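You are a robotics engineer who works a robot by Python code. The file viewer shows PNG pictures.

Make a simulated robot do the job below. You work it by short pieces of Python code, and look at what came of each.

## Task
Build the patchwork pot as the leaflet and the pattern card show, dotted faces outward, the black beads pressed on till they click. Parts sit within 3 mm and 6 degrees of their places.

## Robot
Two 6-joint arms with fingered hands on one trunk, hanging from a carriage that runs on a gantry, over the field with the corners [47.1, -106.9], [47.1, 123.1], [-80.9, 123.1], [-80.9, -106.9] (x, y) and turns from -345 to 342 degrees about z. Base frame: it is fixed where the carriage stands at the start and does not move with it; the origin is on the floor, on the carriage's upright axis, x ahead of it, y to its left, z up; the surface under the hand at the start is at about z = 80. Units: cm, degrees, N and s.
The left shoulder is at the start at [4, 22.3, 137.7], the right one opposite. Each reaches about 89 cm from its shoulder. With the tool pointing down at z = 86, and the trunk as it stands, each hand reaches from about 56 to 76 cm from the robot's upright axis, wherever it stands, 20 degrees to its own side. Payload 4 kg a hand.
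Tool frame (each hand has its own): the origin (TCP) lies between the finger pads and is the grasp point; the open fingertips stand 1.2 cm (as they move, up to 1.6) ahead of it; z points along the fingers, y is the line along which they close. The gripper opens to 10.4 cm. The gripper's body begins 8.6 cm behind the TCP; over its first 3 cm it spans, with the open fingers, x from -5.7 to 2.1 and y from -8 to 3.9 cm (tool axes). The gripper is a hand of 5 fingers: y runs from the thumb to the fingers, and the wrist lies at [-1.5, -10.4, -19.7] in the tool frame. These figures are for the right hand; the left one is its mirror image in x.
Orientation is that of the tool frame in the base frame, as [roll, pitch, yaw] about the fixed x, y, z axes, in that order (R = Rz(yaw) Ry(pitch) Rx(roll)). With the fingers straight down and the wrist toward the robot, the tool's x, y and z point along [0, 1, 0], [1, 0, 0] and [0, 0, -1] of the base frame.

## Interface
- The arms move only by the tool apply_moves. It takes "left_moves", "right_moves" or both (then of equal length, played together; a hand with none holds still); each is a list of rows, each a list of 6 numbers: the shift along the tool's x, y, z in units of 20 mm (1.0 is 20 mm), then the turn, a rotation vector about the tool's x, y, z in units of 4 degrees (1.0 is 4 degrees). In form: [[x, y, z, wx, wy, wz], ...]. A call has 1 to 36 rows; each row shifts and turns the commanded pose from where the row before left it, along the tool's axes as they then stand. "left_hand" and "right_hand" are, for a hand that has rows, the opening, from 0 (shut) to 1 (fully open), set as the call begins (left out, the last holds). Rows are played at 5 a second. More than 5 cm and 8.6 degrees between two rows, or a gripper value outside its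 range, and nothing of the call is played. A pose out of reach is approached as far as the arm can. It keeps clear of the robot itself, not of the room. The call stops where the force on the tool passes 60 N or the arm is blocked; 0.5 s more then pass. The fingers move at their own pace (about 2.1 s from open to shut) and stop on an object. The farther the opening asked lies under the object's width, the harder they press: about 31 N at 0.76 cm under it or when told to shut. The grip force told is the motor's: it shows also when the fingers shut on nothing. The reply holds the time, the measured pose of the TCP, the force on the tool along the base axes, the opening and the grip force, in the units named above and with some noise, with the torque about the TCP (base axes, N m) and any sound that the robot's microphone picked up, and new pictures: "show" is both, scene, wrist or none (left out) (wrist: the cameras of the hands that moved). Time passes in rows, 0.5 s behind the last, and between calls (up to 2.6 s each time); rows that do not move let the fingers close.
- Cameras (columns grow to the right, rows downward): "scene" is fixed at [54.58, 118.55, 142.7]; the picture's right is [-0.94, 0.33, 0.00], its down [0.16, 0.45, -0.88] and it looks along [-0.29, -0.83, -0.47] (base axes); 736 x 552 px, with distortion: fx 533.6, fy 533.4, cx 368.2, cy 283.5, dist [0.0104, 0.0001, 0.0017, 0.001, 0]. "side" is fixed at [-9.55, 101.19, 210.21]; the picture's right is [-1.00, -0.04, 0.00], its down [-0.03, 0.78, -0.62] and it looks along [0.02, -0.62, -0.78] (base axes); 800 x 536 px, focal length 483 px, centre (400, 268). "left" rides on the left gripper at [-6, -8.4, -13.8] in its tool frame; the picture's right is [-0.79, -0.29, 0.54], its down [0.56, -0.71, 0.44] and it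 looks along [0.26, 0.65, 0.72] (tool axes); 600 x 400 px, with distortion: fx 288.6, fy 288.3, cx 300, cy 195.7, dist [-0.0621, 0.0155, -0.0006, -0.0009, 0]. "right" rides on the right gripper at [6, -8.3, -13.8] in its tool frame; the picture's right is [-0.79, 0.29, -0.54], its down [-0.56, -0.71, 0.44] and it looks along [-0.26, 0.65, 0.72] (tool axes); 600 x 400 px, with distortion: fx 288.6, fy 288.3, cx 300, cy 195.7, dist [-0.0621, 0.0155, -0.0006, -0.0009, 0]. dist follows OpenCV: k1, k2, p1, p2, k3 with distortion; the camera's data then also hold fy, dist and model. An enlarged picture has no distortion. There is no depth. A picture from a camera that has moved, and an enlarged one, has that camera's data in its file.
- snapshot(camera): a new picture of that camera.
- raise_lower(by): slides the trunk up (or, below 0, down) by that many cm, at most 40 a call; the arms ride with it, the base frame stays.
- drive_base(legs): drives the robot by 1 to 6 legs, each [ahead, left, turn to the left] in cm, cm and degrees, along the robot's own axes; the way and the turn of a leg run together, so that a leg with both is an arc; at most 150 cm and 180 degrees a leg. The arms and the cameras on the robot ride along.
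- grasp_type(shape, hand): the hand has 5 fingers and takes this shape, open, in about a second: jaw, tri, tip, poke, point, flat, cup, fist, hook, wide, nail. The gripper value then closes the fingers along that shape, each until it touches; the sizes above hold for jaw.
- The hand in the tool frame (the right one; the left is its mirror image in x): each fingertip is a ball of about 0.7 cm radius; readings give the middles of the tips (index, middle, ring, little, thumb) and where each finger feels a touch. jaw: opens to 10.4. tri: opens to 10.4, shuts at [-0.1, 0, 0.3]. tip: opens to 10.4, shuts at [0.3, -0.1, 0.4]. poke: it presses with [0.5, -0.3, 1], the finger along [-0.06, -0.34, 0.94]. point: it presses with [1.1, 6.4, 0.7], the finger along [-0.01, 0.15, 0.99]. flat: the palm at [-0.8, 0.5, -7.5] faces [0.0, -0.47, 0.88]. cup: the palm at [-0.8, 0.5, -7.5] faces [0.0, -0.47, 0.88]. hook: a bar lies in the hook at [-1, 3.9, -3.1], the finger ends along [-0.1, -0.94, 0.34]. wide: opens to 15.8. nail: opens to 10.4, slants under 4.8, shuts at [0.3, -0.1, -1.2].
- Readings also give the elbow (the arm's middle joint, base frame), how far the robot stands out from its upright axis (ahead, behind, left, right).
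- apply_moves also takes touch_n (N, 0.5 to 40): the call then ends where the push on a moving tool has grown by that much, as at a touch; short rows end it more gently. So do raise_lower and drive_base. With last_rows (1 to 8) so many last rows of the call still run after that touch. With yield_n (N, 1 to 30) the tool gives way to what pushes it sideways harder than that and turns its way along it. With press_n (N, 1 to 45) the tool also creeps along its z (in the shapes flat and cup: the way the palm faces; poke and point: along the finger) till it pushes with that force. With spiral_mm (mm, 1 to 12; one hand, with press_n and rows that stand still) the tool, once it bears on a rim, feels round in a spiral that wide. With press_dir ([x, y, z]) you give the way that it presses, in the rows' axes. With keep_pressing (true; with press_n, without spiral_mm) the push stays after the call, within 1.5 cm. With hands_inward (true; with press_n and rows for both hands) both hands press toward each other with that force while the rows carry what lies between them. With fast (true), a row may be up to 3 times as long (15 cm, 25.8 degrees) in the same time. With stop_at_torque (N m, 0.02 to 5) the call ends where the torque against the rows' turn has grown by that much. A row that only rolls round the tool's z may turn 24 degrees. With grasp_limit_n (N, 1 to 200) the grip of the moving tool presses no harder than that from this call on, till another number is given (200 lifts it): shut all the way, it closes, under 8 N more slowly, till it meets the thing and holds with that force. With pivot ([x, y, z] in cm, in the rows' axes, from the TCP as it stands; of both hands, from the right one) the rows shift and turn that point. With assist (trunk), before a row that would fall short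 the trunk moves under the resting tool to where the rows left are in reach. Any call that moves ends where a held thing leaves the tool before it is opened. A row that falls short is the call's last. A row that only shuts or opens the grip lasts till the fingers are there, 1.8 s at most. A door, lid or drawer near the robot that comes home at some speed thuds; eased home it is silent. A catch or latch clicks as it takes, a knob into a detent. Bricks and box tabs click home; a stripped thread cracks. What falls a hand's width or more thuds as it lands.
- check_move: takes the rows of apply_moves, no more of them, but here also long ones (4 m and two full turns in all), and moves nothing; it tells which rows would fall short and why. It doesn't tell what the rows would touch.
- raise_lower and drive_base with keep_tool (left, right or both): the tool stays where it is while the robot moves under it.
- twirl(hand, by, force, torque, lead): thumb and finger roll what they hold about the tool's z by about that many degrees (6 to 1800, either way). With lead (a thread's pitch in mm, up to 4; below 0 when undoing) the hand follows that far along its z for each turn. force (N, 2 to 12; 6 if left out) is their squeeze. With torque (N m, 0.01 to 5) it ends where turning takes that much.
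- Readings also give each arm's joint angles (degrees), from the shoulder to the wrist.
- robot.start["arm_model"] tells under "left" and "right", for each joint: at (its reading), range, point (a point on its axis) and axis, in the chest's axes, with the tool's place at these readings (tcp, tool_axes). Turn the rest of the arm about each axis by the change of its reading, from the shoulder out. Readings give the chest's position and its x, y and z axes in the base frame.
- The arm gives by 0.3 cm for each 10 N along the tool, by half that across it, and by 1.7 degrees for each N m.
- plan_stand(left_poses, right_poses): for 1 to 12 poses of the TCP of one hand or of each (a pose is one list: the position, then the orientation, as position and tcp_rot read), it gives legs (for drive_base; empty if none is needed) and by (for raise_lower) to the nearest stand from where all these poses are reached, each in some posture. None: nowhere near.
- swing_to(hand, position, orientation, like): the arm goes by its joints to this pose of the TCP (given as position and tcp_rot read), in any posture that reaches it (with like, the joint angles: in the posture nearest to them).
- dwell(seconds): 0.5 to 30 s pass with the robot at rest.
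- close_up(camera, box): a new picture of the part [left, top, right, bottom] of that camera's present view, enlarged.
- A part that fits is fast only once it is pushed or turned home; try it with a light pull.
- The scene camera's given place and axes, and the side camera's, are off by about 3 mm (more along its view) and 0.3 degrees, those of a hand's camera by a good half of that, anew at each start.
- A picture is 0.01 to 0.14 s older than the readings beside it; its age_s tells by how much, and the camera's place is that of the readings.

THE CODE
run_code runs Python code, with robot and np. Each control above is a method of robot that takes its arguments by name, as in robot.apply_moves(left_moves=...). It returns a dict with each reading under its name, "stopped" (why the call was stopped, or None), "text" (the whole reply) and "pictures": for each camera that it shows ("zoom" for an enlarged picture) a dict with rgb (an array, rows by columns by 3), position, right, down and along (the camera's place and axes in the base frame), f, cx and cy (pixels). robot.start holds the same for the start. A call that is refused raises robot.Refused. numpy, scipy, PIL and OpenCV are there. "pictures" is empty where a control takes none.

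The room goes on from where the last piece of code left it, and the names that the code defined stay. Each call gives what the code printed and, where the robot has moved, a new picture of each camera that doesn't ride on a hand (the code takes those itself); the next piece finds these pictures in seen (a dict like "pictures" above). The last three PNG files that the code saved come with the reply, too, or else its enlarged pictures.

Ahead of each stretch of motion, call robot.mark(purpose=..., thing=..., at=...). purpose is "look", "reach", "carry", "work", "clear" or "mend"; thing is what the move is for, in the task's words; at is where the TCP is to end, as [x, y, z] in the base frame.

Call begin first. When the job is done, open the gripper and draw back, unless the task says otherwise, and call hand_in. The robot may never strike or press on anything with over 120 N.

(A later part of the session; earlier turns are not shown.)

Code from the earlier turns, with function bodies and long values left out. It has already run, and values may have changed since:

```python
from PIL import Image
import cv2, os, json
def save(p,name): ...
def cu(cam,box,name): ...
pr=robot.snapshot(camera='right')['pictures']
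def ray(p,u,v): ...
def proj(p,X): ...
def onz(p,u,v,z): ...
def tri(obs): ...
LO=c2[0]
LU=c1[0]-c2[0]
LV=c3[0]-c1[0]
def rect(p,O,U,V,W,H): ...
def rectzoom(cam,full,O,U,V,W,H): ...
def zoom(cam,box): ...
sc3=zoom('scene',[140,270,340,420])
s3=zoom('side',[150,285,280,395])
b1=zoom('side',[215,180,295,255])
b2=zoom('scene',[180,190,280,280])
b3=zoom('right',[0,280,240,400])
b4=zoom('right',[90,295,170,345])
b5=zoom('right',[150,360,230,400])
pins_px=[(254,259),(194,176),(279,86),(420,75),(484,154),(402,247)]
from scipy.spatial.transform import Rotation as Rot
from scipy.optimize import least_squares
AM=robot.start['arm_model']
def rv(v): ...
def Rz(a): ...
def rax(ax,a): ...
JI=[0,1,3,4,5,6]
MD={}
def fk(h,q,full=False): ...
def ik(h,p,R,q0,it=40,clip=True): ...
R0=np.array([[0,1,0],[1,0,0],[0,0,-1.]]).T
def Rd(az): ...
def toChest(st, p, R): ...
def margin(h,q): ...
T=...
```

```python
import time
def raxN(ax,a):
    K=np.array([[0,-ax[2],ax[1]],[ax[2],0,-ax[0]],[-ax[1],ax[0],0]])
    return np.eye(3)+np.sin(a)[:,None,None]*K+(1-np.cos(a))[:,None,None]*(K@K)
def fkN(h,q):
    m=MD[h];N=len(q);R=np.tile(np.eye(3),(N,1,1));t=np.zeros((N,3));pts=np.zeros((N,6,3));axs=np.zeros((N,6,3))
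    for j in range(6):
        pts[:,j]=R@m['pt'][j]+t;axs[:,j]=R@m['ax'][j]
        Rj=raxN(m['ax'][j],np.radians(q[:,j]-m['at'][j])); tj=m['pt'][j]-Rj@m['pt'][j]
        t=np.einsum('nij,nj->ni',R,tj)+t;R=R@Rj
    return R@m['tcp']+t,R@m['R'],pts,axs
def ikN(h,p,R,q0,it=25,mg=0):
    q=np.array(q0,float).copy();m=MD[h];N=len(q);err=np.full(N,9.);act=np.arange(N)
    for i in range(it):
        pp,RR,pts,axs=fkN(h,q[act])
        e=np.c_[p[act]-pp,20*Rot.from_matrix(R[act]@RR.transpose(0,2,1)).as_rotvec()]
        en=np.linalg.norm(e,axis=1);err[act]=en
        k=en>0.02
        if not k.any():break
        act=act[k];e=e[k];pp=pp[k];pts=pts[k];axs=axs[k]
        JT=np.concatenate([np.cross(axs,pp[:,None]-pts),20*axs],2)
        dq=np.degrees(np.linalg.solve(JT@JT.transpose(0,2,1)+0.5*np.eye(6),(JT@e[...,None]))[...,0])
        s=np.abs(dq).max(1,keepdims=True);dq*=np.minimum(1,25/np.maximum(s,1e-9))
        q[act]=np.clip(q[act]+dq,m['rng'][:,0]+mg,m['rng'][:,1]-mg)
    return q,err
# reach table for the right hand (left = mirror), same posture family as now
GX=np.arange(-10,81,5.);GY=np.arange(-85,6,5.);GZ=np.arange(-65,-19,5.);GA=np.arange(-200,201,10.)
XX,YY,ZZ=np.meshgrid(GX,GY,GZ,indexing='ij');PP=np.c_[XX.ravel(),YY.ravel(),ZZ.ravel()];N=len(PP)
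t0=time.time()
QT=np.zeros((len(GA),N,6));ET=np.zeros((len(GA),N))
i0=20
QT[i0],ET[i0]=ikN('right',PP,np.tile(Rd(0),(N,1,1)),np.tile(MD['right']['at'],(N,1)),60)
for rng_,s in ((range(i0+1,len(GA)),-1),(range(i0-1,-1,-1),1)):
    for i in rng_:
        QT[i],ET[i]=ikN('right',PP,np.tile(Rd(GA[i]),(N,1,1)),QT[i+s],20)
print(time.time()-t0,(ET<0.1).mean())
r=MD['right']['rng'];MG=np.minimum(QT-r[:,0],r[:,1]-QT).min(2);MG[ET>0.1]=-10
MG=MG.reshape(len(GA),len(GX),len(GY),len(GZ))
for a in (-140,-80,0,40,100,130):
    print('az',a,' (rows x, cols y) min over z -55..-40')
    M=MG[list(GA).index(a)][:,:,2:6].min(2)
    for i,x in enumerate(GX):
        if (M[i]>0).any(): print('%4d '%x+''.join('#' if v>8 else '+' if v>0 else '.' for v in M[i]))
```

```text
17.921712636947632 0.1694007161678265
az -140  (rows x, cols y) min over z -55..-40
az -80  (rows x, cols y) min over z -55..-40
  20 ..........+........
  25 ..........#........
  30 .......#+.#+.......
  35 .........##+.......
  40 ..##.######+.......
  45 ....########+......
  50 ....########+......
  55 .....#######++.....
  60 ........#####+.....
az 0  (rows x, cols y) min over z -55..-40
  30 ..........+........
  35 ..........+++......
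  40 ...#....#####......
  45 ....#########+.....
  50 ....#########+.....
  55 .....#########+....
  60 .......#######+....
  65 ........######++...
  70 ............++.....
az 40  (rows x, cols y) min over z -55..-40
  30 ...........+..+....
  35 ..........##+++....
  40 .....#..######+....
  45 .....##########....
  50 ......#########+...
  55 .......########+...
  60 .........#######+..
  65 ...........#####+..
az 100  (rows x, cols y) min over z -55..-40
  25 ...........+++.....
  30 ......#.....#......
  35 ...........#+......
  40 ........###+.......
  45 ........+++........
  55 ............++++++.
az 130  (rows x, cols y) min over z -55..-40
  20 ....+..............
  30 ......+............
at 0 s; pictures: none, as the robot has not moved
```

```python
from scipy.interpolate import RegularGridInterpolator as RGI
from scipy import ndimage as ndi
# improve table: fill from neighbours
sh=(len(GA),len(GX),len(GY),len(GZ))
Q5=QT.reshape(sh+(6,)).copy();E5=ET.reshape(sh).copy()
AA,X5,Y5,Z5=np.meshgrid(GA,GX,GY,GZ,indexing='ij')
RA=np.array([Rd(a) for a in GA]);IA=np.broadcast_to(np.arange(len(GA))[:,None,None,None],sh)
t0=time.time()
for rep in range(2):
  for ax in range(4):
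    for s in (1,-1):
        ok=E5<0.1; nb=np.roll(ok,s,ax); 
        sl=[slice(None)]*4; sl[ax]=0 if s==1 else -1; nb[tuple(sl)]=False
        k=nb&~ok
        q0=np.roll(Q5,s,ax)[k]
        q,e=ikN('right',np.c_[X5[k],Y5[k],Z5[k]],RA[IA[k]],q0,15)
        g=e<0.1; idx=tuple(a[g] for a in np.nonzero(k))
        Q5[idx]=q[g];E5[idx]=e[g]
print(time.time()-t0,(E5<0.1).mean())
MG=np.minimum(Q5-r[:,0],r[:,1]-Q5).min(-1);MG[E5>0.1]=-10
for a in (-140,-110,-80,-40,0,40,80,100,120):
    print('az',a,' (rows x, cols y -85..5) min over z -55..-40 | -60..-45')
    M=MG[list(GA).index(a)][:,:,2:6].min(2);M2=MG[list(GA).index(a)][:,:,1:5].min(2)
    for i,x in enumerate(GX):
        if (M[i]>0).any() or (M2[i]>0).any(): print('%4d '%x+''.join('#' if v>8 else '+' if v>0 else '.' for v in M[i])+'  '+''.join('#' if v>8 else '+' if v>0 else '.' for v in M2[i]))
```

```text
7.154196500778198 0.20890480372947773
az -140  (rows x, cols y -85..5) min over z -55..-40 | -60..-45
   0 ...................  .........++........
   5 ...................  ...........+.......
  20 ...................  ..#...+............
  25 ..##.+.............  ...##+.............
  30 ..#++..............  ...#+..............
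  35 ...+...............  ....+..............
  40 ....+..............  ...................
az -110  (rows x, cols y -85..5) min over z -55..-40 | -60..-45
   5 ...................  .........++........
  10 ...................  ........++#........
  15 ..........+........  .......+++#........
  20 ...................  .......+++++.......
  25 ...........+.......  ..#..##+..++.......
  30 .#####+....+.......  ..####++..++.......
  35 ..++#+.............  ...###++++++.......
  40 ...##++.....+......  ....###++++++......
  45 ....##++...........  .....###+++++......
  50 .....+#+++++++.....  .......###++++.....
  55 ........#+++++.....  ...................
az -80  (rows x, cols y -85..5) min over z -55..-40 | -60..-45
  10 ...................  .........++........
  15 ...................  ........#++........
  20 ........+++........  .......+###........
  25 ........+##........  .......####+.......
  30 .......#+##+.......  ..#..######+.......
  35 .##.+.##+##+.......  ..##+.#####+.......
  40 ..#########+.......  ...#########.......
  45 ...#########+......  ....########+......
  50 ....########+......  .....#######+......
  55 .....#######++.....  .......######+.....
  60 ........#####+.....  ...................
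az -40  (rows x, cols y -85..5) min over z -55..-40 | -60..-45
  15 ...................  ..........++.......
  20 ...................  .........+++.......
  25 .........+.+.......  ........+###.......
  30 .........+++.......  ........####.......
  35 .#......####.......  ...#..######.......
  40 ..##..######.......  ...#########+......
  45 ...#########+......  ....########+......
  50 ...#########+......  ....#########......
  55 .....########+.....  ......#######+.....
  60 ......#######+.....  .......+#####++....
  65 ........#####++....  ...................
az 0  (rows x, cols y -85..5) min over z -55..-40 | -60..-45
  20 ...................  ...........+.......
  25 ...................  ..........#++......
  30 ..........+........  .........##++......
  35 ..........+++......  ...##...#####......
  40 ...#....#####......  ....#########+.....
  45 ....#########+.....  .....########+.....
  50 ....#########+.....  .....#########.....
  55 .....#########+....  ......########+....
  60 .......#######+....  ........######++...
  65 ........######++...  ..........#####+...
  70 ............++.....  ...................
az 40  (rows x, cols y -85..5) min over z -55..-40 | -60..-45
  15 ...................  ..............+++..
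  20 ...................  .............++++..
  25 ..............++...  ...........++++++..
  30 ...........+++++...  ..........##++++...
  35 ....#.....##++++...  .....#+#+#####++...
  40 .....#########++...  ......#########+...
  45 .....##########+...  ......#########++..
  50 ......#########+...  .......########+...
  55 .......########+...  .........######+...
  60 .........#######+..  ..........######+..
  65 ...........#####+..  ...................
az 80  (rows x, cols y -85..5) min over z -55..-40 | -60..-45
   5 ...................  ...............++..
  10 ...................  ..............+++..
  15 .............++++..  .............+++#..
  20 ............+#+++..  ............+#++#..
  25 ............++++#..  .....##...+#++++#+.
  30 .....##....#++++#+.  ......##+#####++++.
  35 ......#######+++++.  ......########++++.
  40 ......#######+++++.  .......#######+++#.
  45 .......######++++#+  ........########++.
  50 ........#####+++++.  ..........######++.
  55 ..........######++.  ............####++.
  60 .............####..  ...................
az 100  (rows x, cols y -85..5) min over z -55..-40 | -60..-45
   0 ...................  ...............+...
   5 ...................  ..............+++..
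  10 .............+++...  .............+++#..
  15 .............++++..  .............+++#..
  20 ............++++...  .....#....#++++++..
  25 ..........#+++++...  ......#++####+++++.
  30 .....##++####+++...  ......#######+++++.
  35 ......######++++...  .......#####++++++.
  40 .......+###++++++++  ........###++++++++
  45 ........+++.+.+.+++  .........++++.+.++.
  50 .............++++++  ...........++++++++
  55 ............++++++.  ...................
az 120  (rows x, cols y -85..5) min over z -55..-40 | -60..-45
   0 ...................  ..............+.+..
   5 ..............+....  ..............#++..
  10 ............+++....  ............++++...
  15 ............+.+....  ...........++.+....
  20 ...........+.+.....  .....#+##+##+++....
  25 .....+#####+.+.....  ......#####+.+.....
  30 .....+++##++.......  ......+###++.+.....
  35 ........++.........  .......+++.........
  40 ...................  ........++........+
  45 ..................+  ...............++++
at 0 s; pictures: none, as the robot has not moved
```

```python
t0=time.time()
for i in range(4):
    p=robot.snapshot(camera='left'); print(p['pictures']['left']['position'],np.round(p['pictures']['left']['along'],4).tolist(),[k for k in p.keys()][:8])
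print(time.time()-t0)
SZ={'left':(600,400),'right':(600,400),'side':(800,536),'scene':(736,552)}
def mosaic(cam,box=None,k=3):
    W,H=SZ[cam]
    if box is None: box=[0,0,W,H]
    box=[max(0,int(box[0])),max(0,int(box[1])),min(W,int(box[2])),min(H,int(box[3]))]
    w,h=int(W/k),int(H/k)
    nx=max(1,int(np.ceil((box[2]-box[0]-w)/(w*0.9)))+1);ny=max(1,int(np.ceil((box[3]-box[1]-h)/(h*0.9)))+1)
    xs=np.linspace(box[0],box[2]-w,nx) if nx>1 else [np.clip((box[0]+box[2]-w)/2,0,W-w)]
    ys=np.linspace(box[1],box[3]-h,ny) if ny>1 else [np.clip((box[1]+box[3]-h)/2,0,H-h)]
    ps=[zoom(cam,[int(x),int(y),int(x)+w,int(y)+h]) for y in ys for x in xs]
    if len(ps)==1:
        o=dict(ps[0]);o['cam']=cam;return o
    f=np.median([p['f'] for p in ps])
    ext=np.array([[-p['cx']/p['f'],-p['cy']/p['f'],(p['rgb'].shape[1]-p['cx'])/p['f'],(p['rgb'].shape[0]-p['cy'])/p['f']] for p in ps])*f
    x0,y0=np.floor(ext[:,0].min()),np.floor(ext[:,1].min());Wm,Hm=int(ext[:,2].max()-x0),int(ext[:,3].max()-y0)
    acc=np.zeros((Hm,Wm,3),np.float32);ws=np.zeros((Hm,Wm),np.float32)
    for p in ps:
        s=f/p['f'];M=np.array([[s,0,-x0-s*p['cx']],[0,s,-y0-s*p['cy']]])
        hh,ww=p['rgb'].shape[:2]
        wt=(np.minimum(np.minimum(np.arange(ww),np.arange(ww)[::-1])[None],np.minimum(np.arange(hh),np.arange(hh)[::-1])[:,None])).astype(np.float32).clip(0,20)
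        wt=cv2.warpAffine(wt,M,(Wm,Hm));acc+=cv2.warpAffine(p['rgb'].astype(np.float32),M,(Wm,Hm),flags=cv2.INTER_CUBIC,borderMode=cv2.BORDER_REPLICATE)*wt[...,None];ws+=wt
    o={k_:np.mean([p[k_] for p in ps],0) for k_ in ('position','right','down','along')}
    o.update(rgb=(acc/np.maximum(ws,1e-3)[...,None]).clip(0,255).astype(np.uint8),f=f,cx=-x0,cy=-y0,cam=cam)
    return o
t0=time.time()
V={}
V['L0']=mosaic('left',[270,0,600,400],4);print(time.time()-t0)
V['R0']=mosaic('right',[0,0,400,400],4)
V['S0']=mosaic('side',[85,140,300,400],6)
V['C0']=mosaic('scene',[30,150,345,420],6)
print(time.time()-t0,[(k,v['rgb'].shape,v['f']) for k,v in V.items()])
save(V['L0'],'a.png');save(V['S0'],'b.png');save(V['C0'],'c.png')
```

```text
[ 42.67  27.26 120.41] [0.6464, 0.2581, -0.7181] ['stopped', 'text', 'taken', 'pictures']
[ 42.67  27.26 120.41] [0.6464, 0.2581, -0.7181] ['stopped', 'text', 'taken', 'pictures']
[ 42.67  27.26 120.41] [0.6464, 0.2581, -0.7181] ['stopped', 'text', 'taken', 'pictures']
[ 42.67  27.26 120.41] [0.6464, 0.2581, -0.7181] ['stopped', 'text', 'taken', 'pictures']
1.7761316299438477
10.692073583602905
46.10054421424866 [('L0', (1574, 1313, 3), np.float64(1062.1)), ('R0', (1576, 1583, 3), np.float64(1068.4)), ('S0', (1565, 1293, 3), np.float64(2905.6)), ('C0', (1614, 1888, 3), np.float64(3191.0))]
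at 0 s; pictures: a.png, b.png, c.png
```

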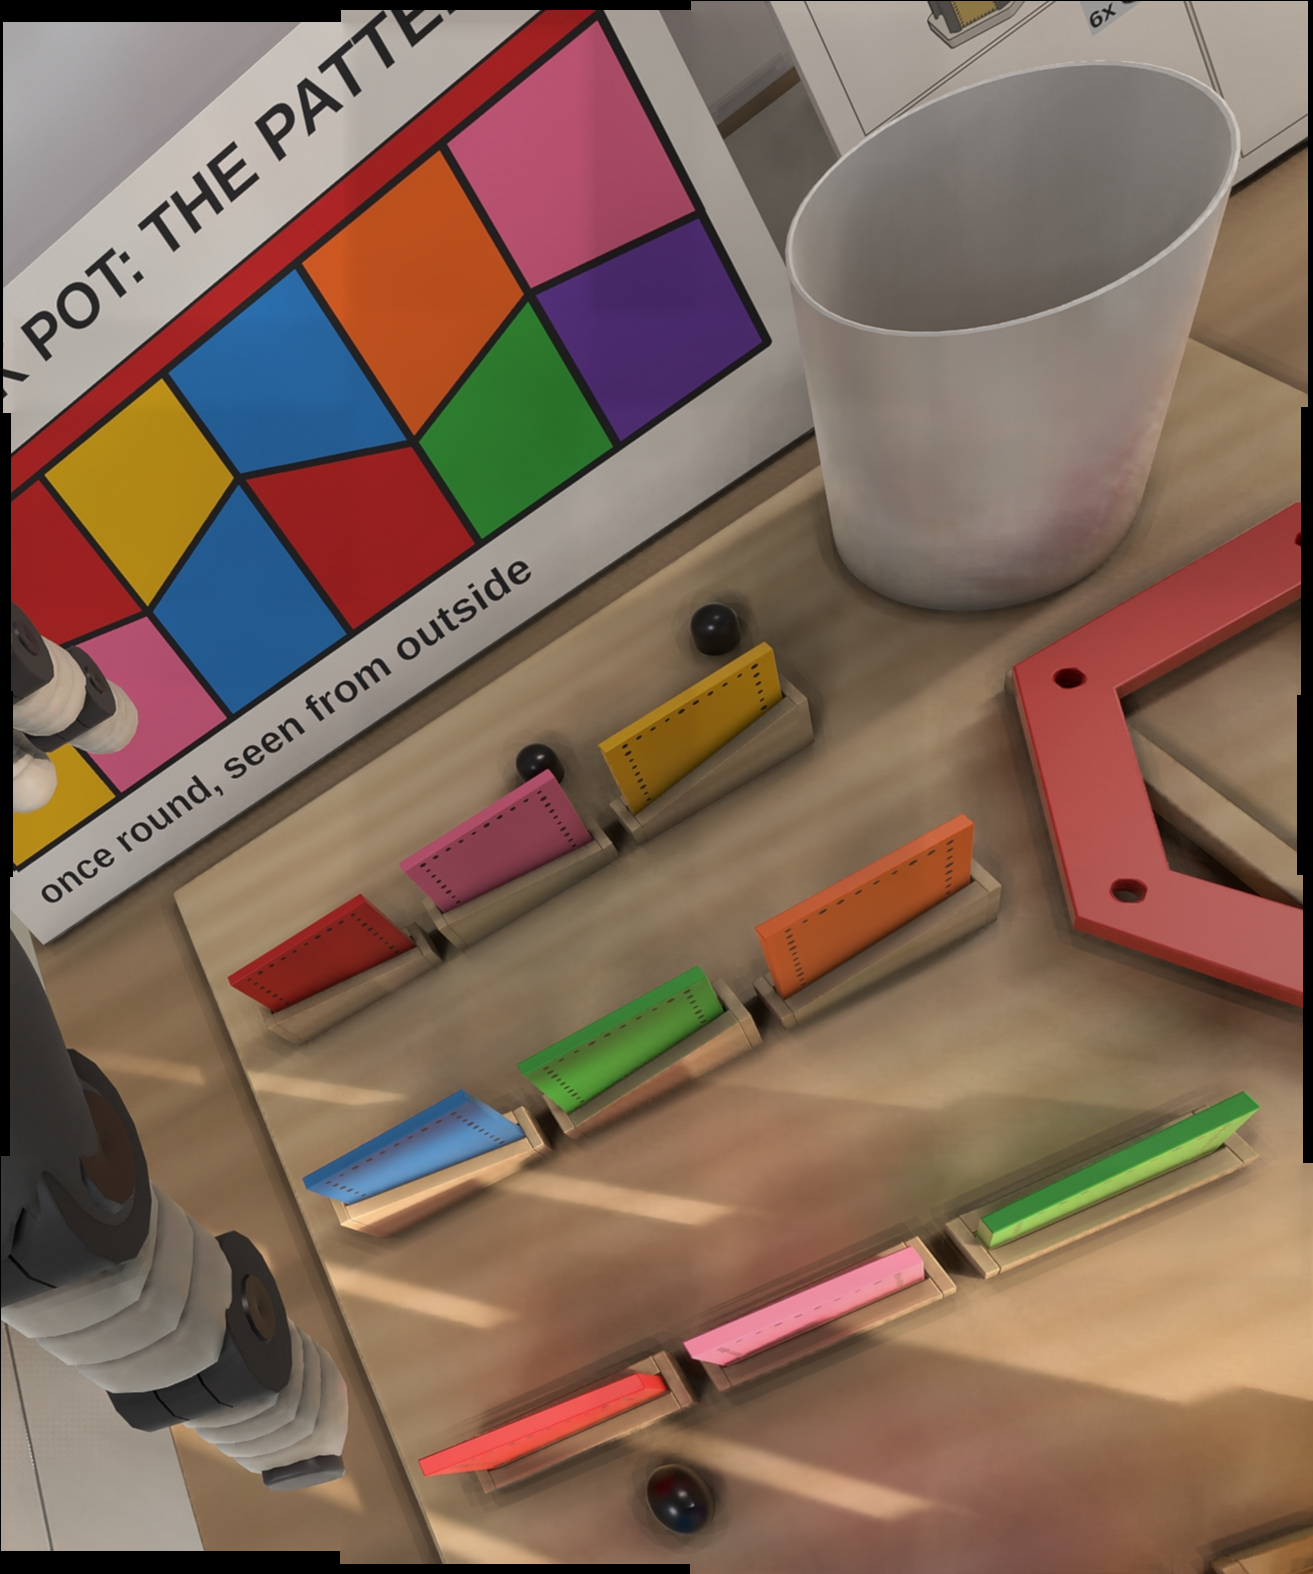

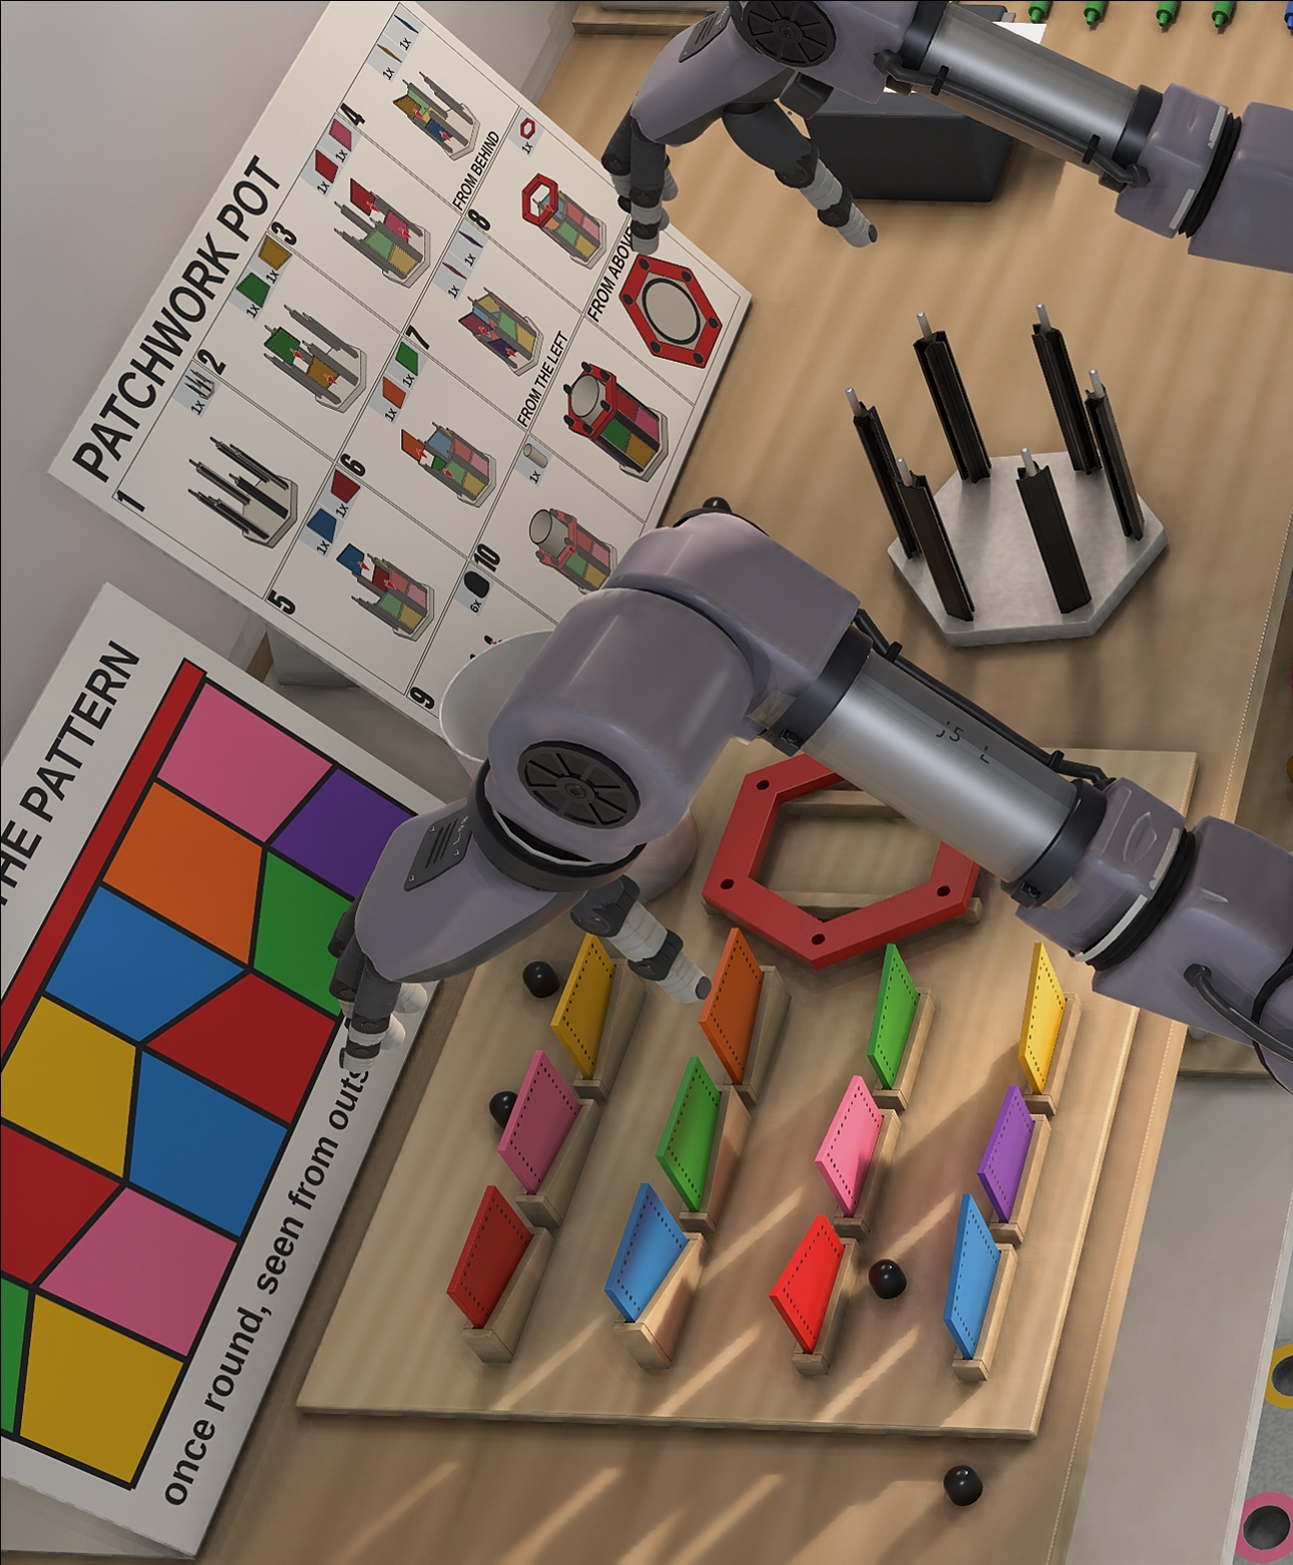

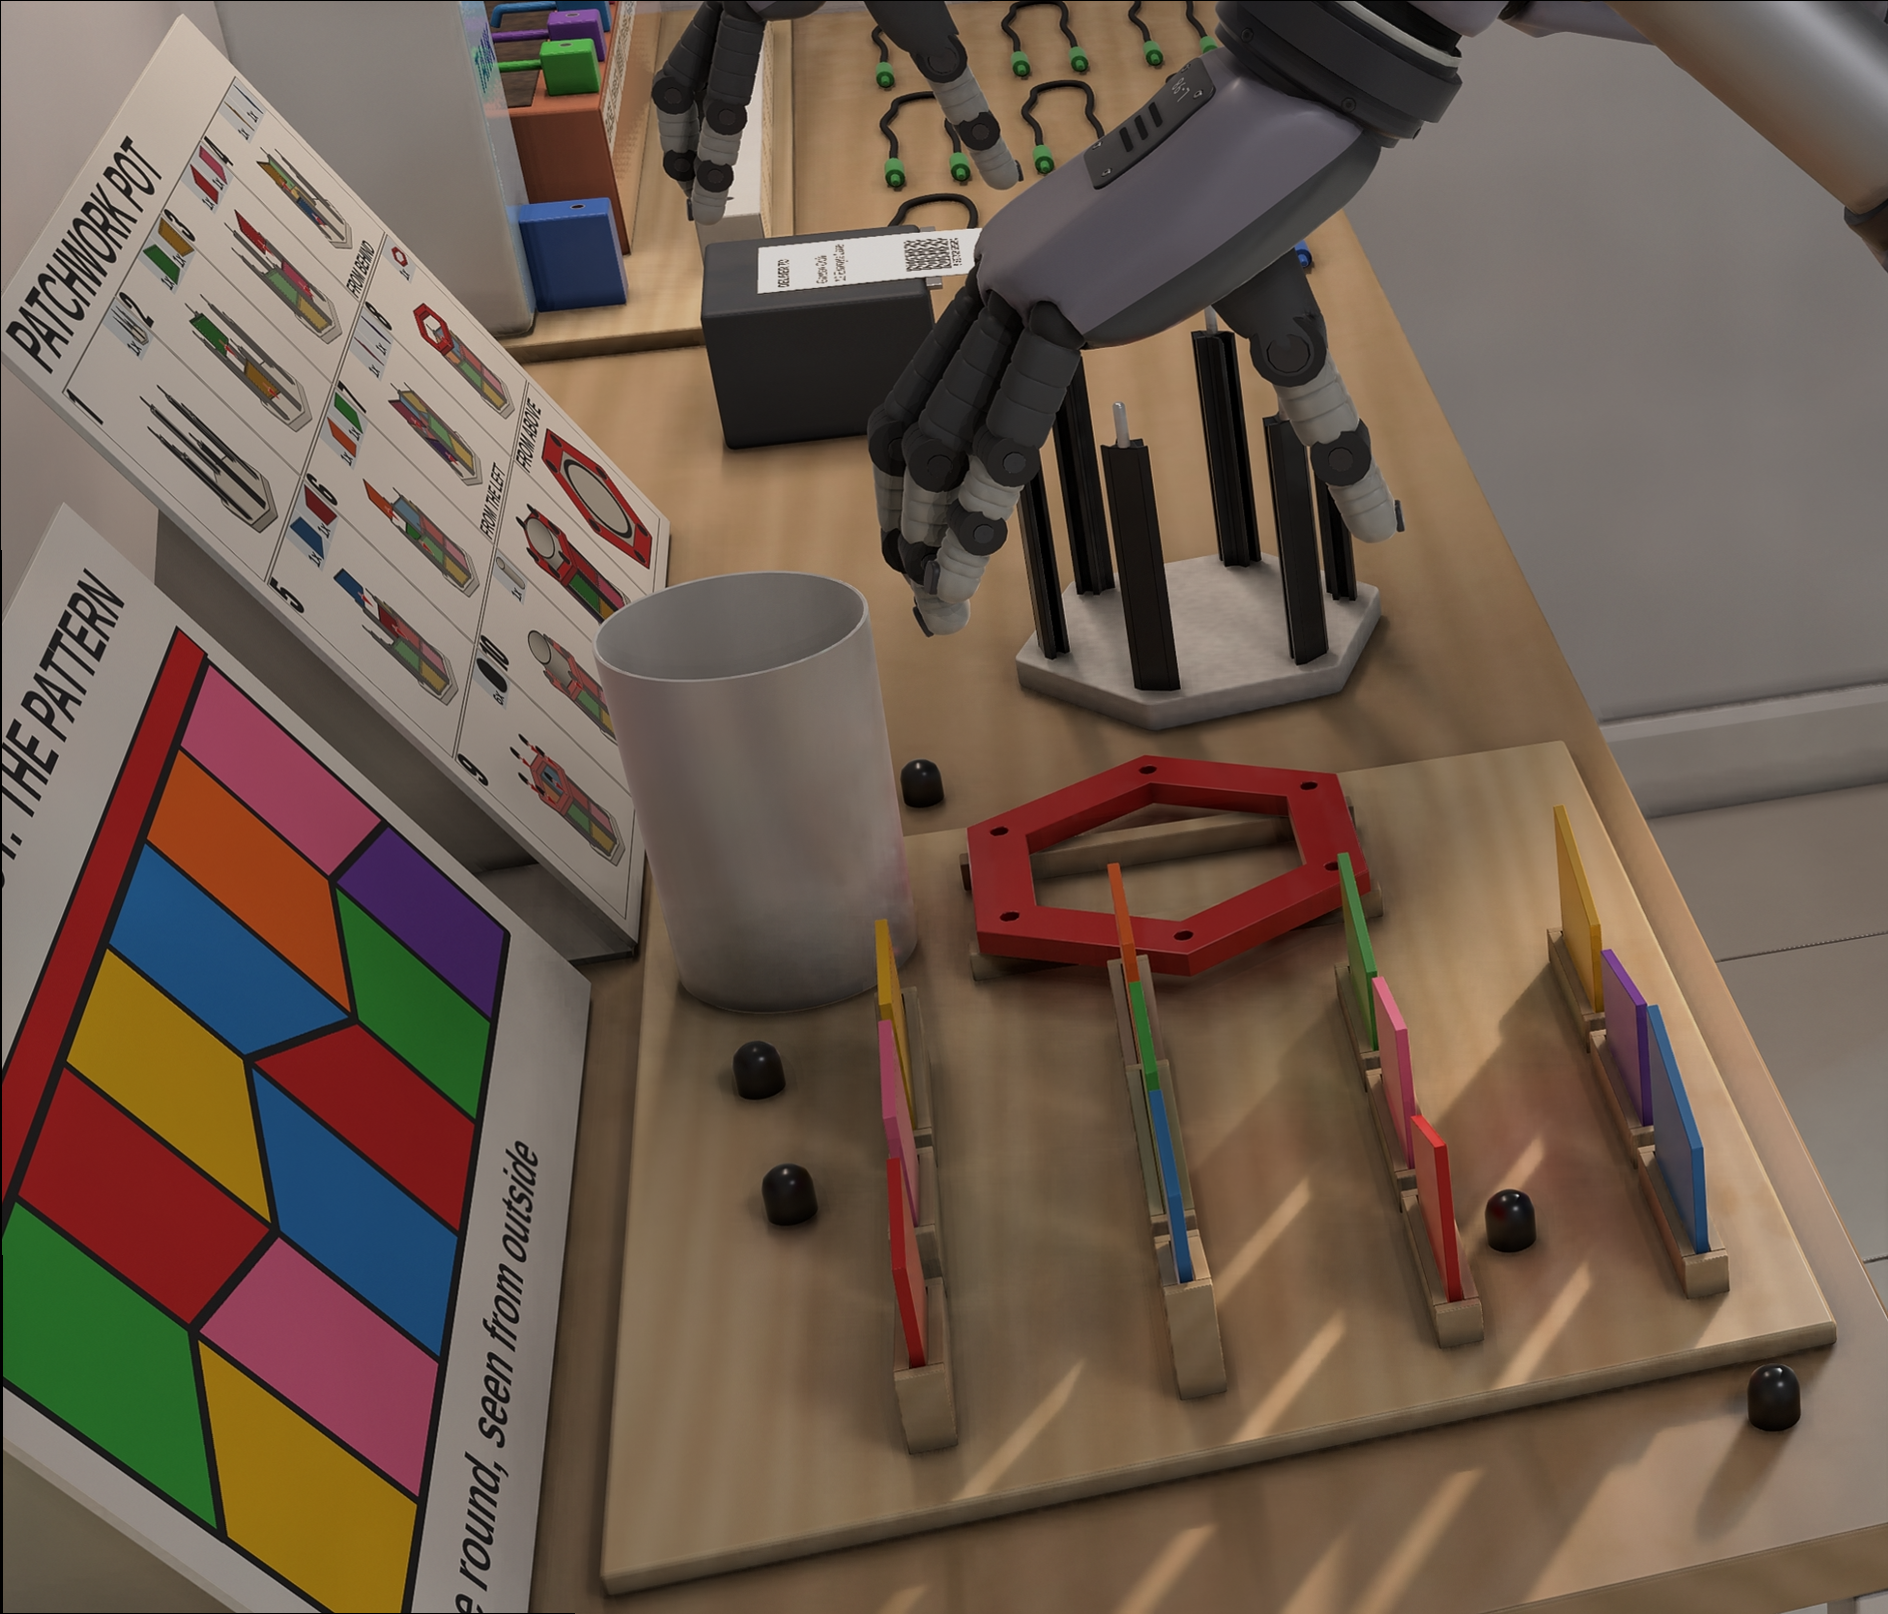

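```python
save(V['R0'],'a.png')
V['R0b']=mosaic('right',[0,290,230,400],6); save(V['R0b'],'b.png')
print(V['R0b']['f'],V['R0b']['rgb'].shape)
print(robot.start['text'])
```

```text
1555.7 (661, 1350, 3)
time_s: 0.0
left_position: [50.91, 33.4, 106.35]
left_tcp_rot: [-179.9, 0.0, 90.0]
left_force: [0.6, 0.7, 0.5]
left_wrist_torque: [-0.01, -0.01, 0.02]
left_grip_width: 10.36
left_gripper_force: 0.1
left_shape: jaw
left_fingertips: [[-1.13, 5.78, 0.19], [1.08, 5.95, 0.39], [3.12, 5.9, -0.02], [5.44, 5.42, -1.79], [0.03, -5.95, 0.15]]
left_joint angles: [15.0, 16.8, 0.0, 119.5, 15.7, -96.3, 8.2]
left_elbow: [15.29, 32.47, 106.48]
right_position: [58.94, -20.17, 101.59]
right_tcp_rot: [180.0, 0.0, 90.0]
right_force: [0.3, 0.5, 0.6]
right_wrist_torque: [0.03, -0.03, 0.02]
right_grip_width: 10.32
right_gripper_force: 0.1
right_shape: jaw
right_fingertips: [[1.03, 5.8, 0.28], [-1.02, 5.89, 0.35], [-3.12, 5.93, -0.02], [-5.52, 5.5, -1.78], [0.0, -5.89, 0.23]]
right_joint angles: [24.1, -11.8, 0.0, 96.8, -11.5, -83.8, -1.4]
right_elbow: [20.45, -15.2, 108.13]
trunk travel left (down, up): [-55.0, 25.0]
robot x, y, heading: [0.2, -0.07, -0.0]
stands out: [66.5, 9.4, 39.6, 28.9]
chest position: [-0.0, 0.1, 137.76]
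chest axes: [[1.0, 0.0, 0.0], [0.0, 1.0, 0.0], [0.0, 0.0, 1.0]]
at 0 s; pictures: a.png, b.png
```

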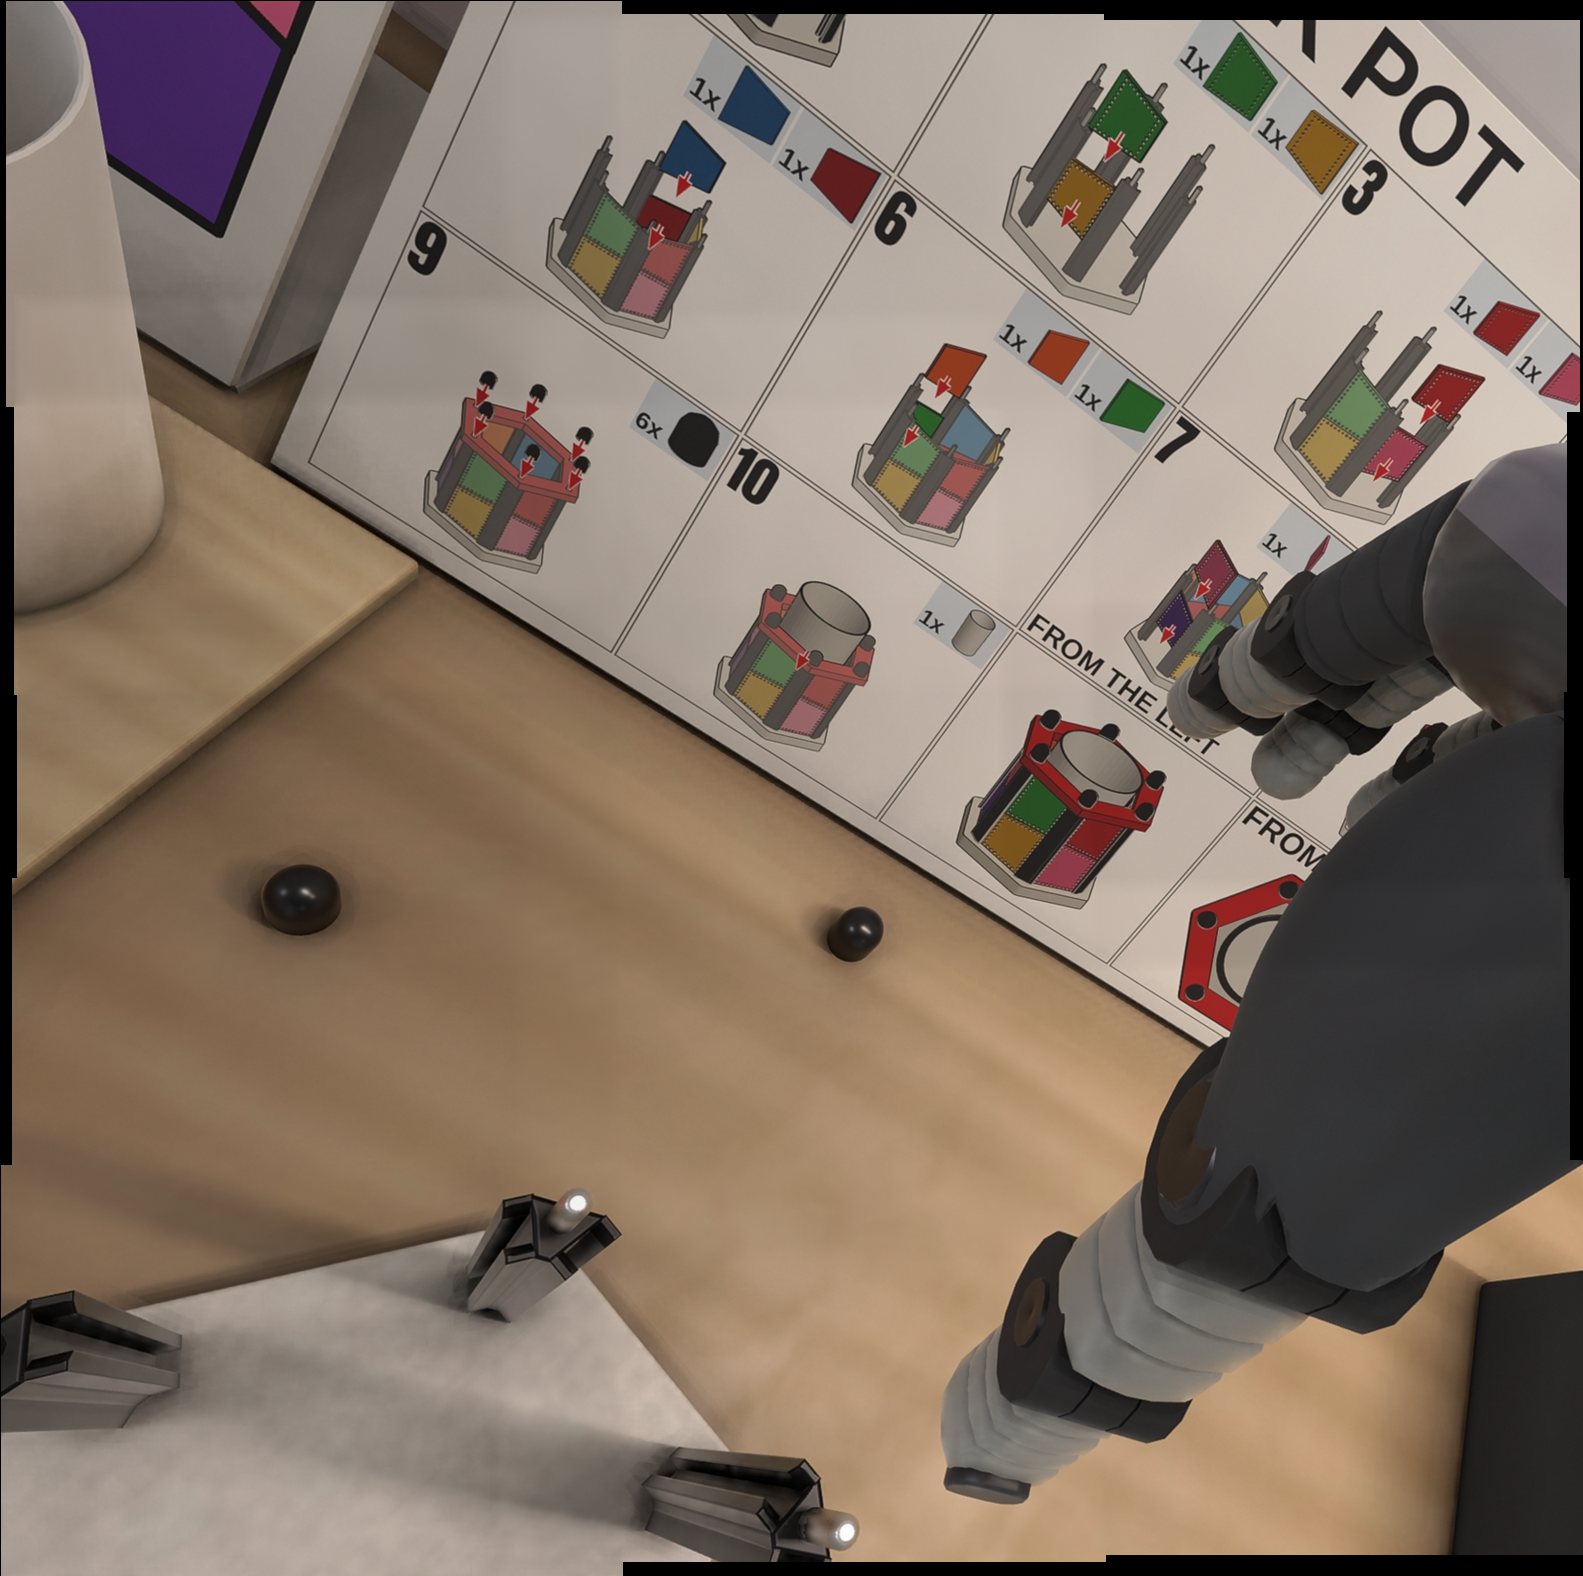

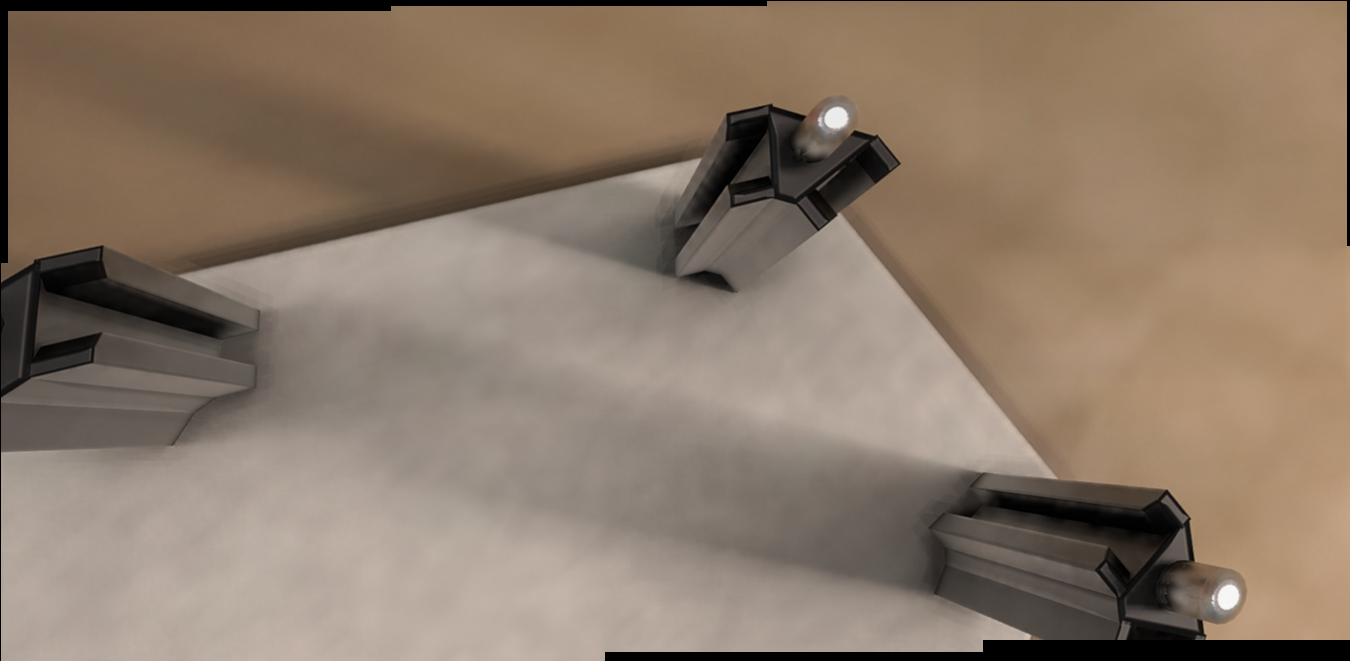

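```python
def gray(im): 
    g=cv2.cvtColor(im,cv2.COLOR_RGB2GRAY).astype(np.float32); return g
def planematch(views,O,U,Vv,ppc=30,half=28,srch=22,step=40,thr=0.85):
    W=int(np.linalg.norm(U)*ppc);H=int(np.linalg.norm(Vv)*ppc)
    ims=[cv2.GaussianBlur(gray(rect(v,O,U,Vv,W,H)),(0,0),1.5) for v in views.values()]
    names=list(views);out=[]
    ref=ims[0];ev=cv2.cornerMinEigenVal(ref,2*half//2,3)
    pts=cv2.goodFeaturesToTrack(ref,300,0.03,step,blockSize=15)
    for (x,y) in pts[:,0].astype(int):
        if x<half+srch or y<half+srch or x>W-half-srch-1 or y>H-half-srch-1:continue
        t=ref[y-half:y+half+1,x-half:x+half+1]
        if t.min()<3: continue
        o={names[0]:proj(views[names[0]],O+U*(x+.5)/W+Vv*(y+.5)/H)[0]}
        for n,im in zip(names[1:],ims[1:]):
            s=im[y-half-srch:y+half+srch+1,x-half-srch:x+half+srch+1]
            c=cv2.matchTemplate(s,t,cv2.TM_CCOEFF_NORMED);_,mv,_,(a,b)=cv2.minMaxLoc(c)
            if mv<thr or a in(0,2*srch) or b in (0,2*srch):continue
            dx=0.5*(c[b,a-1]-c[b,a+1])/(c[b,a-1]-2*c[b,a]+c[b,a+1]);dy=0.5*(c[b-1,a]-c[b+1,a])/(c[b-1,a]-2*c[b,a]+c[b+1,a])
            o[n]=proj(views[n],O+U*(x+a-srch+dx+.5)/W+Vv*(y+b-srch+dy+.5)/H)[0]
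        if len(o)>1:out.append(o)
    return out
OBS=[]
m1=planematch({k:V[k] for k in('S0','C0','R0')},LO,LU,LV,srch=30)
m1b=planematch({k:V[k] for k in('R0','C0')},LO,LU,LV,srch=30)
CO=np.array([80.98,47.81,97.87]);CU=np.array([80.57,9.0,98.22])-CO;CV=np.array([73.46,47.45,85.12])-CO
m2=planematch({k:V[k] for k in('C0','S0','L0','R0')},CO-0.08*CU-0.4*CV,CU*1.16,CV*1.7,srch=30)
print(len(m1),sum('R0' in o for o in m1),len(m1b),len(m2),sum('L0' in o for o in m2))
man=[dict(L0=(1128,890),S0=(727,884),C0=(1009,916)),dict(L0=(1069,678),S0=(763,785),C0=(999,831)),dict(S0=(818,939),C0=(1184,935)),
dict(L0=(175,895),S0=(297,1405),C0=(602,1579)),dict(S0=(1035,1431),C0=(1835,1322)),dict(S0=(1198,753),C0=(1564,742)),
dict(L0=(715,629),S0=(540,979),C0=(759,1070)),dict(L0=(681,1498),S0=(887,1279),C0=(1510,1220)),dict(S0=(963,1485),C0=(1774,1397)),dict(R0=(301,900),C0=(922,783)),
dict(S0=(902,461),C0=(1119,406)),dict(S0=(850,391),R0=(576,1203)),dict(S0=(922,317),R0=(843,1531)),
dict(L0=(419,1461),S0=(770,1292),C0=(1432,1148)),dict(L0=(1259,1106),S0=(894,944),C0=(1348,853)),dict(L0=(973,822),S0=(740,929),C0=(1119,864)),dict(L0=(305,1186),S0=(616,1293),C0=(1181,1196)),dict(L0=(773,650),C0=(887,920)),dict(L0=(686,1352),S0=(816,1159)),dict(L0=(368,901),S0=(497,1187),C0=(899,1159))]
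OBS=m1+m1b+m2+man
CAL={c:np.zeros(6) for c in SZ}
def corr(p,c=None):
    """camera with mount correction (in camera axes)"""
    if c is None:c=CAL[p['cam']]
    B=np.array([p['right'],p['down'],p['along']],float).T
    u,_,vt=np.linalg.svd(B);B=u@vt
    q=dict(p);q['position']=np.array(p['position'])+B@c[:3];B=B@rv(np.radians(c[3:]))
    q['right'],q['down'],q['along']=B.T
    return q
from scipy.sparse import lil_matrix
def BA(OBS,cal0=None):
    cams=list(SZ);views=sorted({k for o in OBS for k in o})
    X0=np.array([tri([(corr(V[k]),*o[k]) for k in o])[0] for o in OBS])
    idx={k:[i for i,o in enumerate(OBS) if k in o] for k in views};px={k:np.array([OBS[i][k] for i in idx[k]],float) for k in views}
    sig={'side':[.3,.3,.5,.3,.3,.3],'scene':[.3,.3,.5,.3,.3,.3],'left':[.17,.17,.25,.17,.17,.17],'right':[.17,.17,.25,.17,.17,.17]}
    def res(x):
        C=dict(zip(cams,x[:24].reshape(4,6)));X=x[24:].reshape(-1,3);r=[]
        for k in views:
            e=(proj(corr(V[k],C[V[k]['cam']]),X[idx[k]])-px[k]).ravel()/1.0
            r.append(np.sign(e)*np.sqrt(2*(np.sqrt(1+e*e)-1)))
        for c in cams:r.append(C[c]/sig[c])
        return np.concatenate(r)
    x0=np.r_[np.concatenate([CAL[c] for c in cams]),X0.ravel()]
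    s=least_squares(res,x0,x_scale='jac',max_nfev=40)
    C=dict(zip(cams,s.x[:24].reshape(4,6)));X=s.x[24:].reshape(-1,3)
    for k in views:
        e=np.linalg.norm(proj(corr(V[k],C[V[k]['cam']]),X[idx[k]])-px[k],axis=1);print(k,len(e),np.median(e).round(2),np.percentile(e,90).round(2),e.max().round(1))
    return C,X
C,X=BA(OBS);CAL.update(C);print(C);print(X[-len(man):])
```

```text
133 85 82 40 34
C0 269 0.09 0.44 42.4
L0 46 0.2 3.39 181.1
R0 171 0.12 0.37 38.5
S0 185 0.17 1.29 89.3
{'left': array([ 0.11, -0.04, -0.32,  0.03, -0.12, -0.05]), 'right': array([-0.03, -0.06,  0.07, -0.01, -0.01,  0.16]), 'side': array([-0.12,  0.24,  0.03,  0.03,  0.07, -0.06]), 'scene': array([ 0.03,  0.07, -0.26, -0.02, -0.12, -0.39])}
[[ 55.44  11.06  83.06]
 [ 55.27  13.3   87.78]
 [ 50.96  14.98  83.64]
 [ 69.85  41.47  81.17]
 [ 34.03  41.31  81.24]
 [ 34.03  -0.28  81.3 ]
 [ 65.71  17.08  82.15]
 [ 42.82  33.94  82.1 ]
 [ 36.78  44.22  81.22]
 [ 59.7   -4.98  81.26]
 [ 49.74  -9.5   94.83]
 [ 54.02 -14.74  94.89]
 [ 51.55 -21.08  94.73]
 [ 45.48  38.42  88.43]
 [ 45.15  17.77  87.49]
 [ 52.92  17.76  88.42]
 [ 52.9   38.52  88.39]
 [ 60.66  17.76  87.6 ]
 [ 45.27  31.    88.36]
 [ 60.7   32.64  87.54]]
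at 0 s; pictures: none, as the robot has not moved
```

```python
man[0]=dict(L0=(1069,678),S0=(727,884),C0=(1009,916));man[1]=dict(S0=(763,785),C0=(999,831));man[2]=dict(L0=(1128,890),S0=(818,939),C0=(1184,935))
def maxerr(o):
    X,_=tri([(corr(V[k]),*o[k]) for k in o]);return max(np.linalg.norm(proj(corr(V[k]),X)[0]-o[k]) for k in o)
OBS=[o for o in m1+m1b+m2 if maxerr(o)<2.5]+man
C,X=BA(OBS);CAL.update(C)
print([round(maxerr(o),1) for o in man])
OBS=[o for o in m1+m1b+m2 if maxerr(o)<1.2]+[o for o in man if maxerr(o)<4]
C,X=BA(OBS);CAL.update(C);print(C)
for o in man: print(tri([(corr(V[k]),*o[k]) for k in o])[0],round(maxerr(o),1))
```

```text
C0 254 0.06 0.19 2.2
L0 42 0.11 0.63 4.4
R0 159 0.06 0.17 0.7
S0 171 0.11 0.3 4.3
[np.float64(0.9), np.float64(0.1), np.float64(0.7), np.float64(1.4), np.float64(0.9), np.float64(0.2), np.float64(1.0), np.float64(0.9), np.float64(0.0), np.float64(0.0), np.float64(0.6), np.float64(0.5), np.float64(0.2), np.float64(2.9), np.float64(0.9), np.float64(2.0), np.float64(5.0), np.float64(0.3), np.float64(1.5), np.float64(1.1)]
C0 253 0.06 0.18 1.8
L0 41 0.11 0.6 1.3
R0 159 0.06 0.16 0.8
S0 170 0.1 0.26 4.2
{'left': array([ 0.04, -0.01, -0.28,  0.09,  0.01, -0.02]), 'right': array([ 0.01, -0.04,  0.13,  0.01, -0.06,  0.16]), 'side': array([-0.07,  0.22,  0.18,  0.03,  0.04, -0.07]), 'scene': array([ 0.04,  0.03, -0.2 , -0.04, -0.15, -0.42])}
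[56.88 11.55 83.59] 0.8
[56.88  4.76 83.58] 0.1
[50.99 14.95 83.61] 0.6
[69.84 41.45 81.15] 1.3
[34.03 41.29 81.23] 1.0
[34.08 -0.3  81.28] 0.2
[65.74 17.06 82.11] 1.0
[42.82 33.96 82.1 ] 0.9
[36.79 44.19 81.22] 0.0
[59.73 -5.   81.22] 0.1
[49.77 -9.52 94.78] 0.6
[ 54.05 -14.78  94.82] 0.5
[ 51.58 -21.13  94.67] 0.2
[45.5  38.37 88.47] 2.9
[45.15 17.78 87.5 ] 0.9
[52.92 17.74 88.38] 2.3
[52.9  38.47 88.33] 5.5
[60.67 17.74 87.57] 0.1
[45.29 31.02 88.41] 1.1
[60.71 32.64 87.51] 1.0
at 0 s; pictures: none, as the robot has not moved
```

```python
S0,C0,R0c,L0,R0b=[corr(V[k]) for k in('S0','C0','R0','L0','R0b')]
def crop(v,c,w,h,s):
    q=dict(v);x0,y0=c[0]-w/2,c[1]-h/2
    M=np.array([[s,0,-x0*s],[0,s,-y0*s]]);q['rgb']=cv2.warpAffine(v['rgb'],M,(int(w*s),int(h*s)),flags=cv2.INTER_CUBIC)
    q['f']=v['f']*s;q['cx']=(v['cx']-x0)*s;q['cy']=(v['cy']-y0)*s;return q
def gam(im,g=0.55): return ((im/255.)**g*255).astype(np.uint8)
pp=[(902,461),(850,391),(922,317),(1041,307),(1094,373),(1026,452)]
P=np.array([onz(S0,*q,94.75) for q in pp]); c=P.mean(0)
print(c,np.linalg.norm(P-c,axis=1),np.degrees(np.arctan2(P[:,1]-c[1],P[:,0]-c[0])))
print('post top corners',tri([(S0,894,484),(C0,1101,447)]),tri([(S0,926,478),(C0,1147,445)]))
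print('post foot',tri([(S0,947,614),(C0,1134,687)]),tri([(S0,971,619),(C0,1179,689)]))
print('base',tri([(S0,947,633),(C0,1151,706)]),tri([(S0,949,646),(C0,1154,728)]))
a=crop(S0,(1000,470),340,380,3);b=crop(C0,(1200,520),400,440,2.6)
Image.fromarray(np.hstack([gam(a['rgb'])[:1140],gam(b['rgb'])[:1140]])).save('a.png')
```

```text
[ 47.33 -15.82  94.75] [6.75 6.82 6.7  6.8  6.76 6.81] [  68.89    8.21  -51.11 -111.22 -171.12  128.58]
post top corners (array([50.68, -9.37, 93.11]), [0.07314279068310299, 0.07314279068308452]) (array([48.95, -9.99, 92.87]), [0.10473051671488476, 0.1047305167148825])
post foot (array([50.67, -9.65, 81.95]), [0.1198178531559373, 0.11981785315594168]) (array([48.99, -9.17, 81.94]), [0.06710384035910937, 0.06710384035911673])
base (array([50.25, -8.22, 81.75]), [0.03626800268300066, 0.03626800268301607]) (array([50.28, -7.98, 80.84]), [0.06508292492569373, 0.06508292492570307])
at 0 s; pictures: none, as the robot has not moved
```

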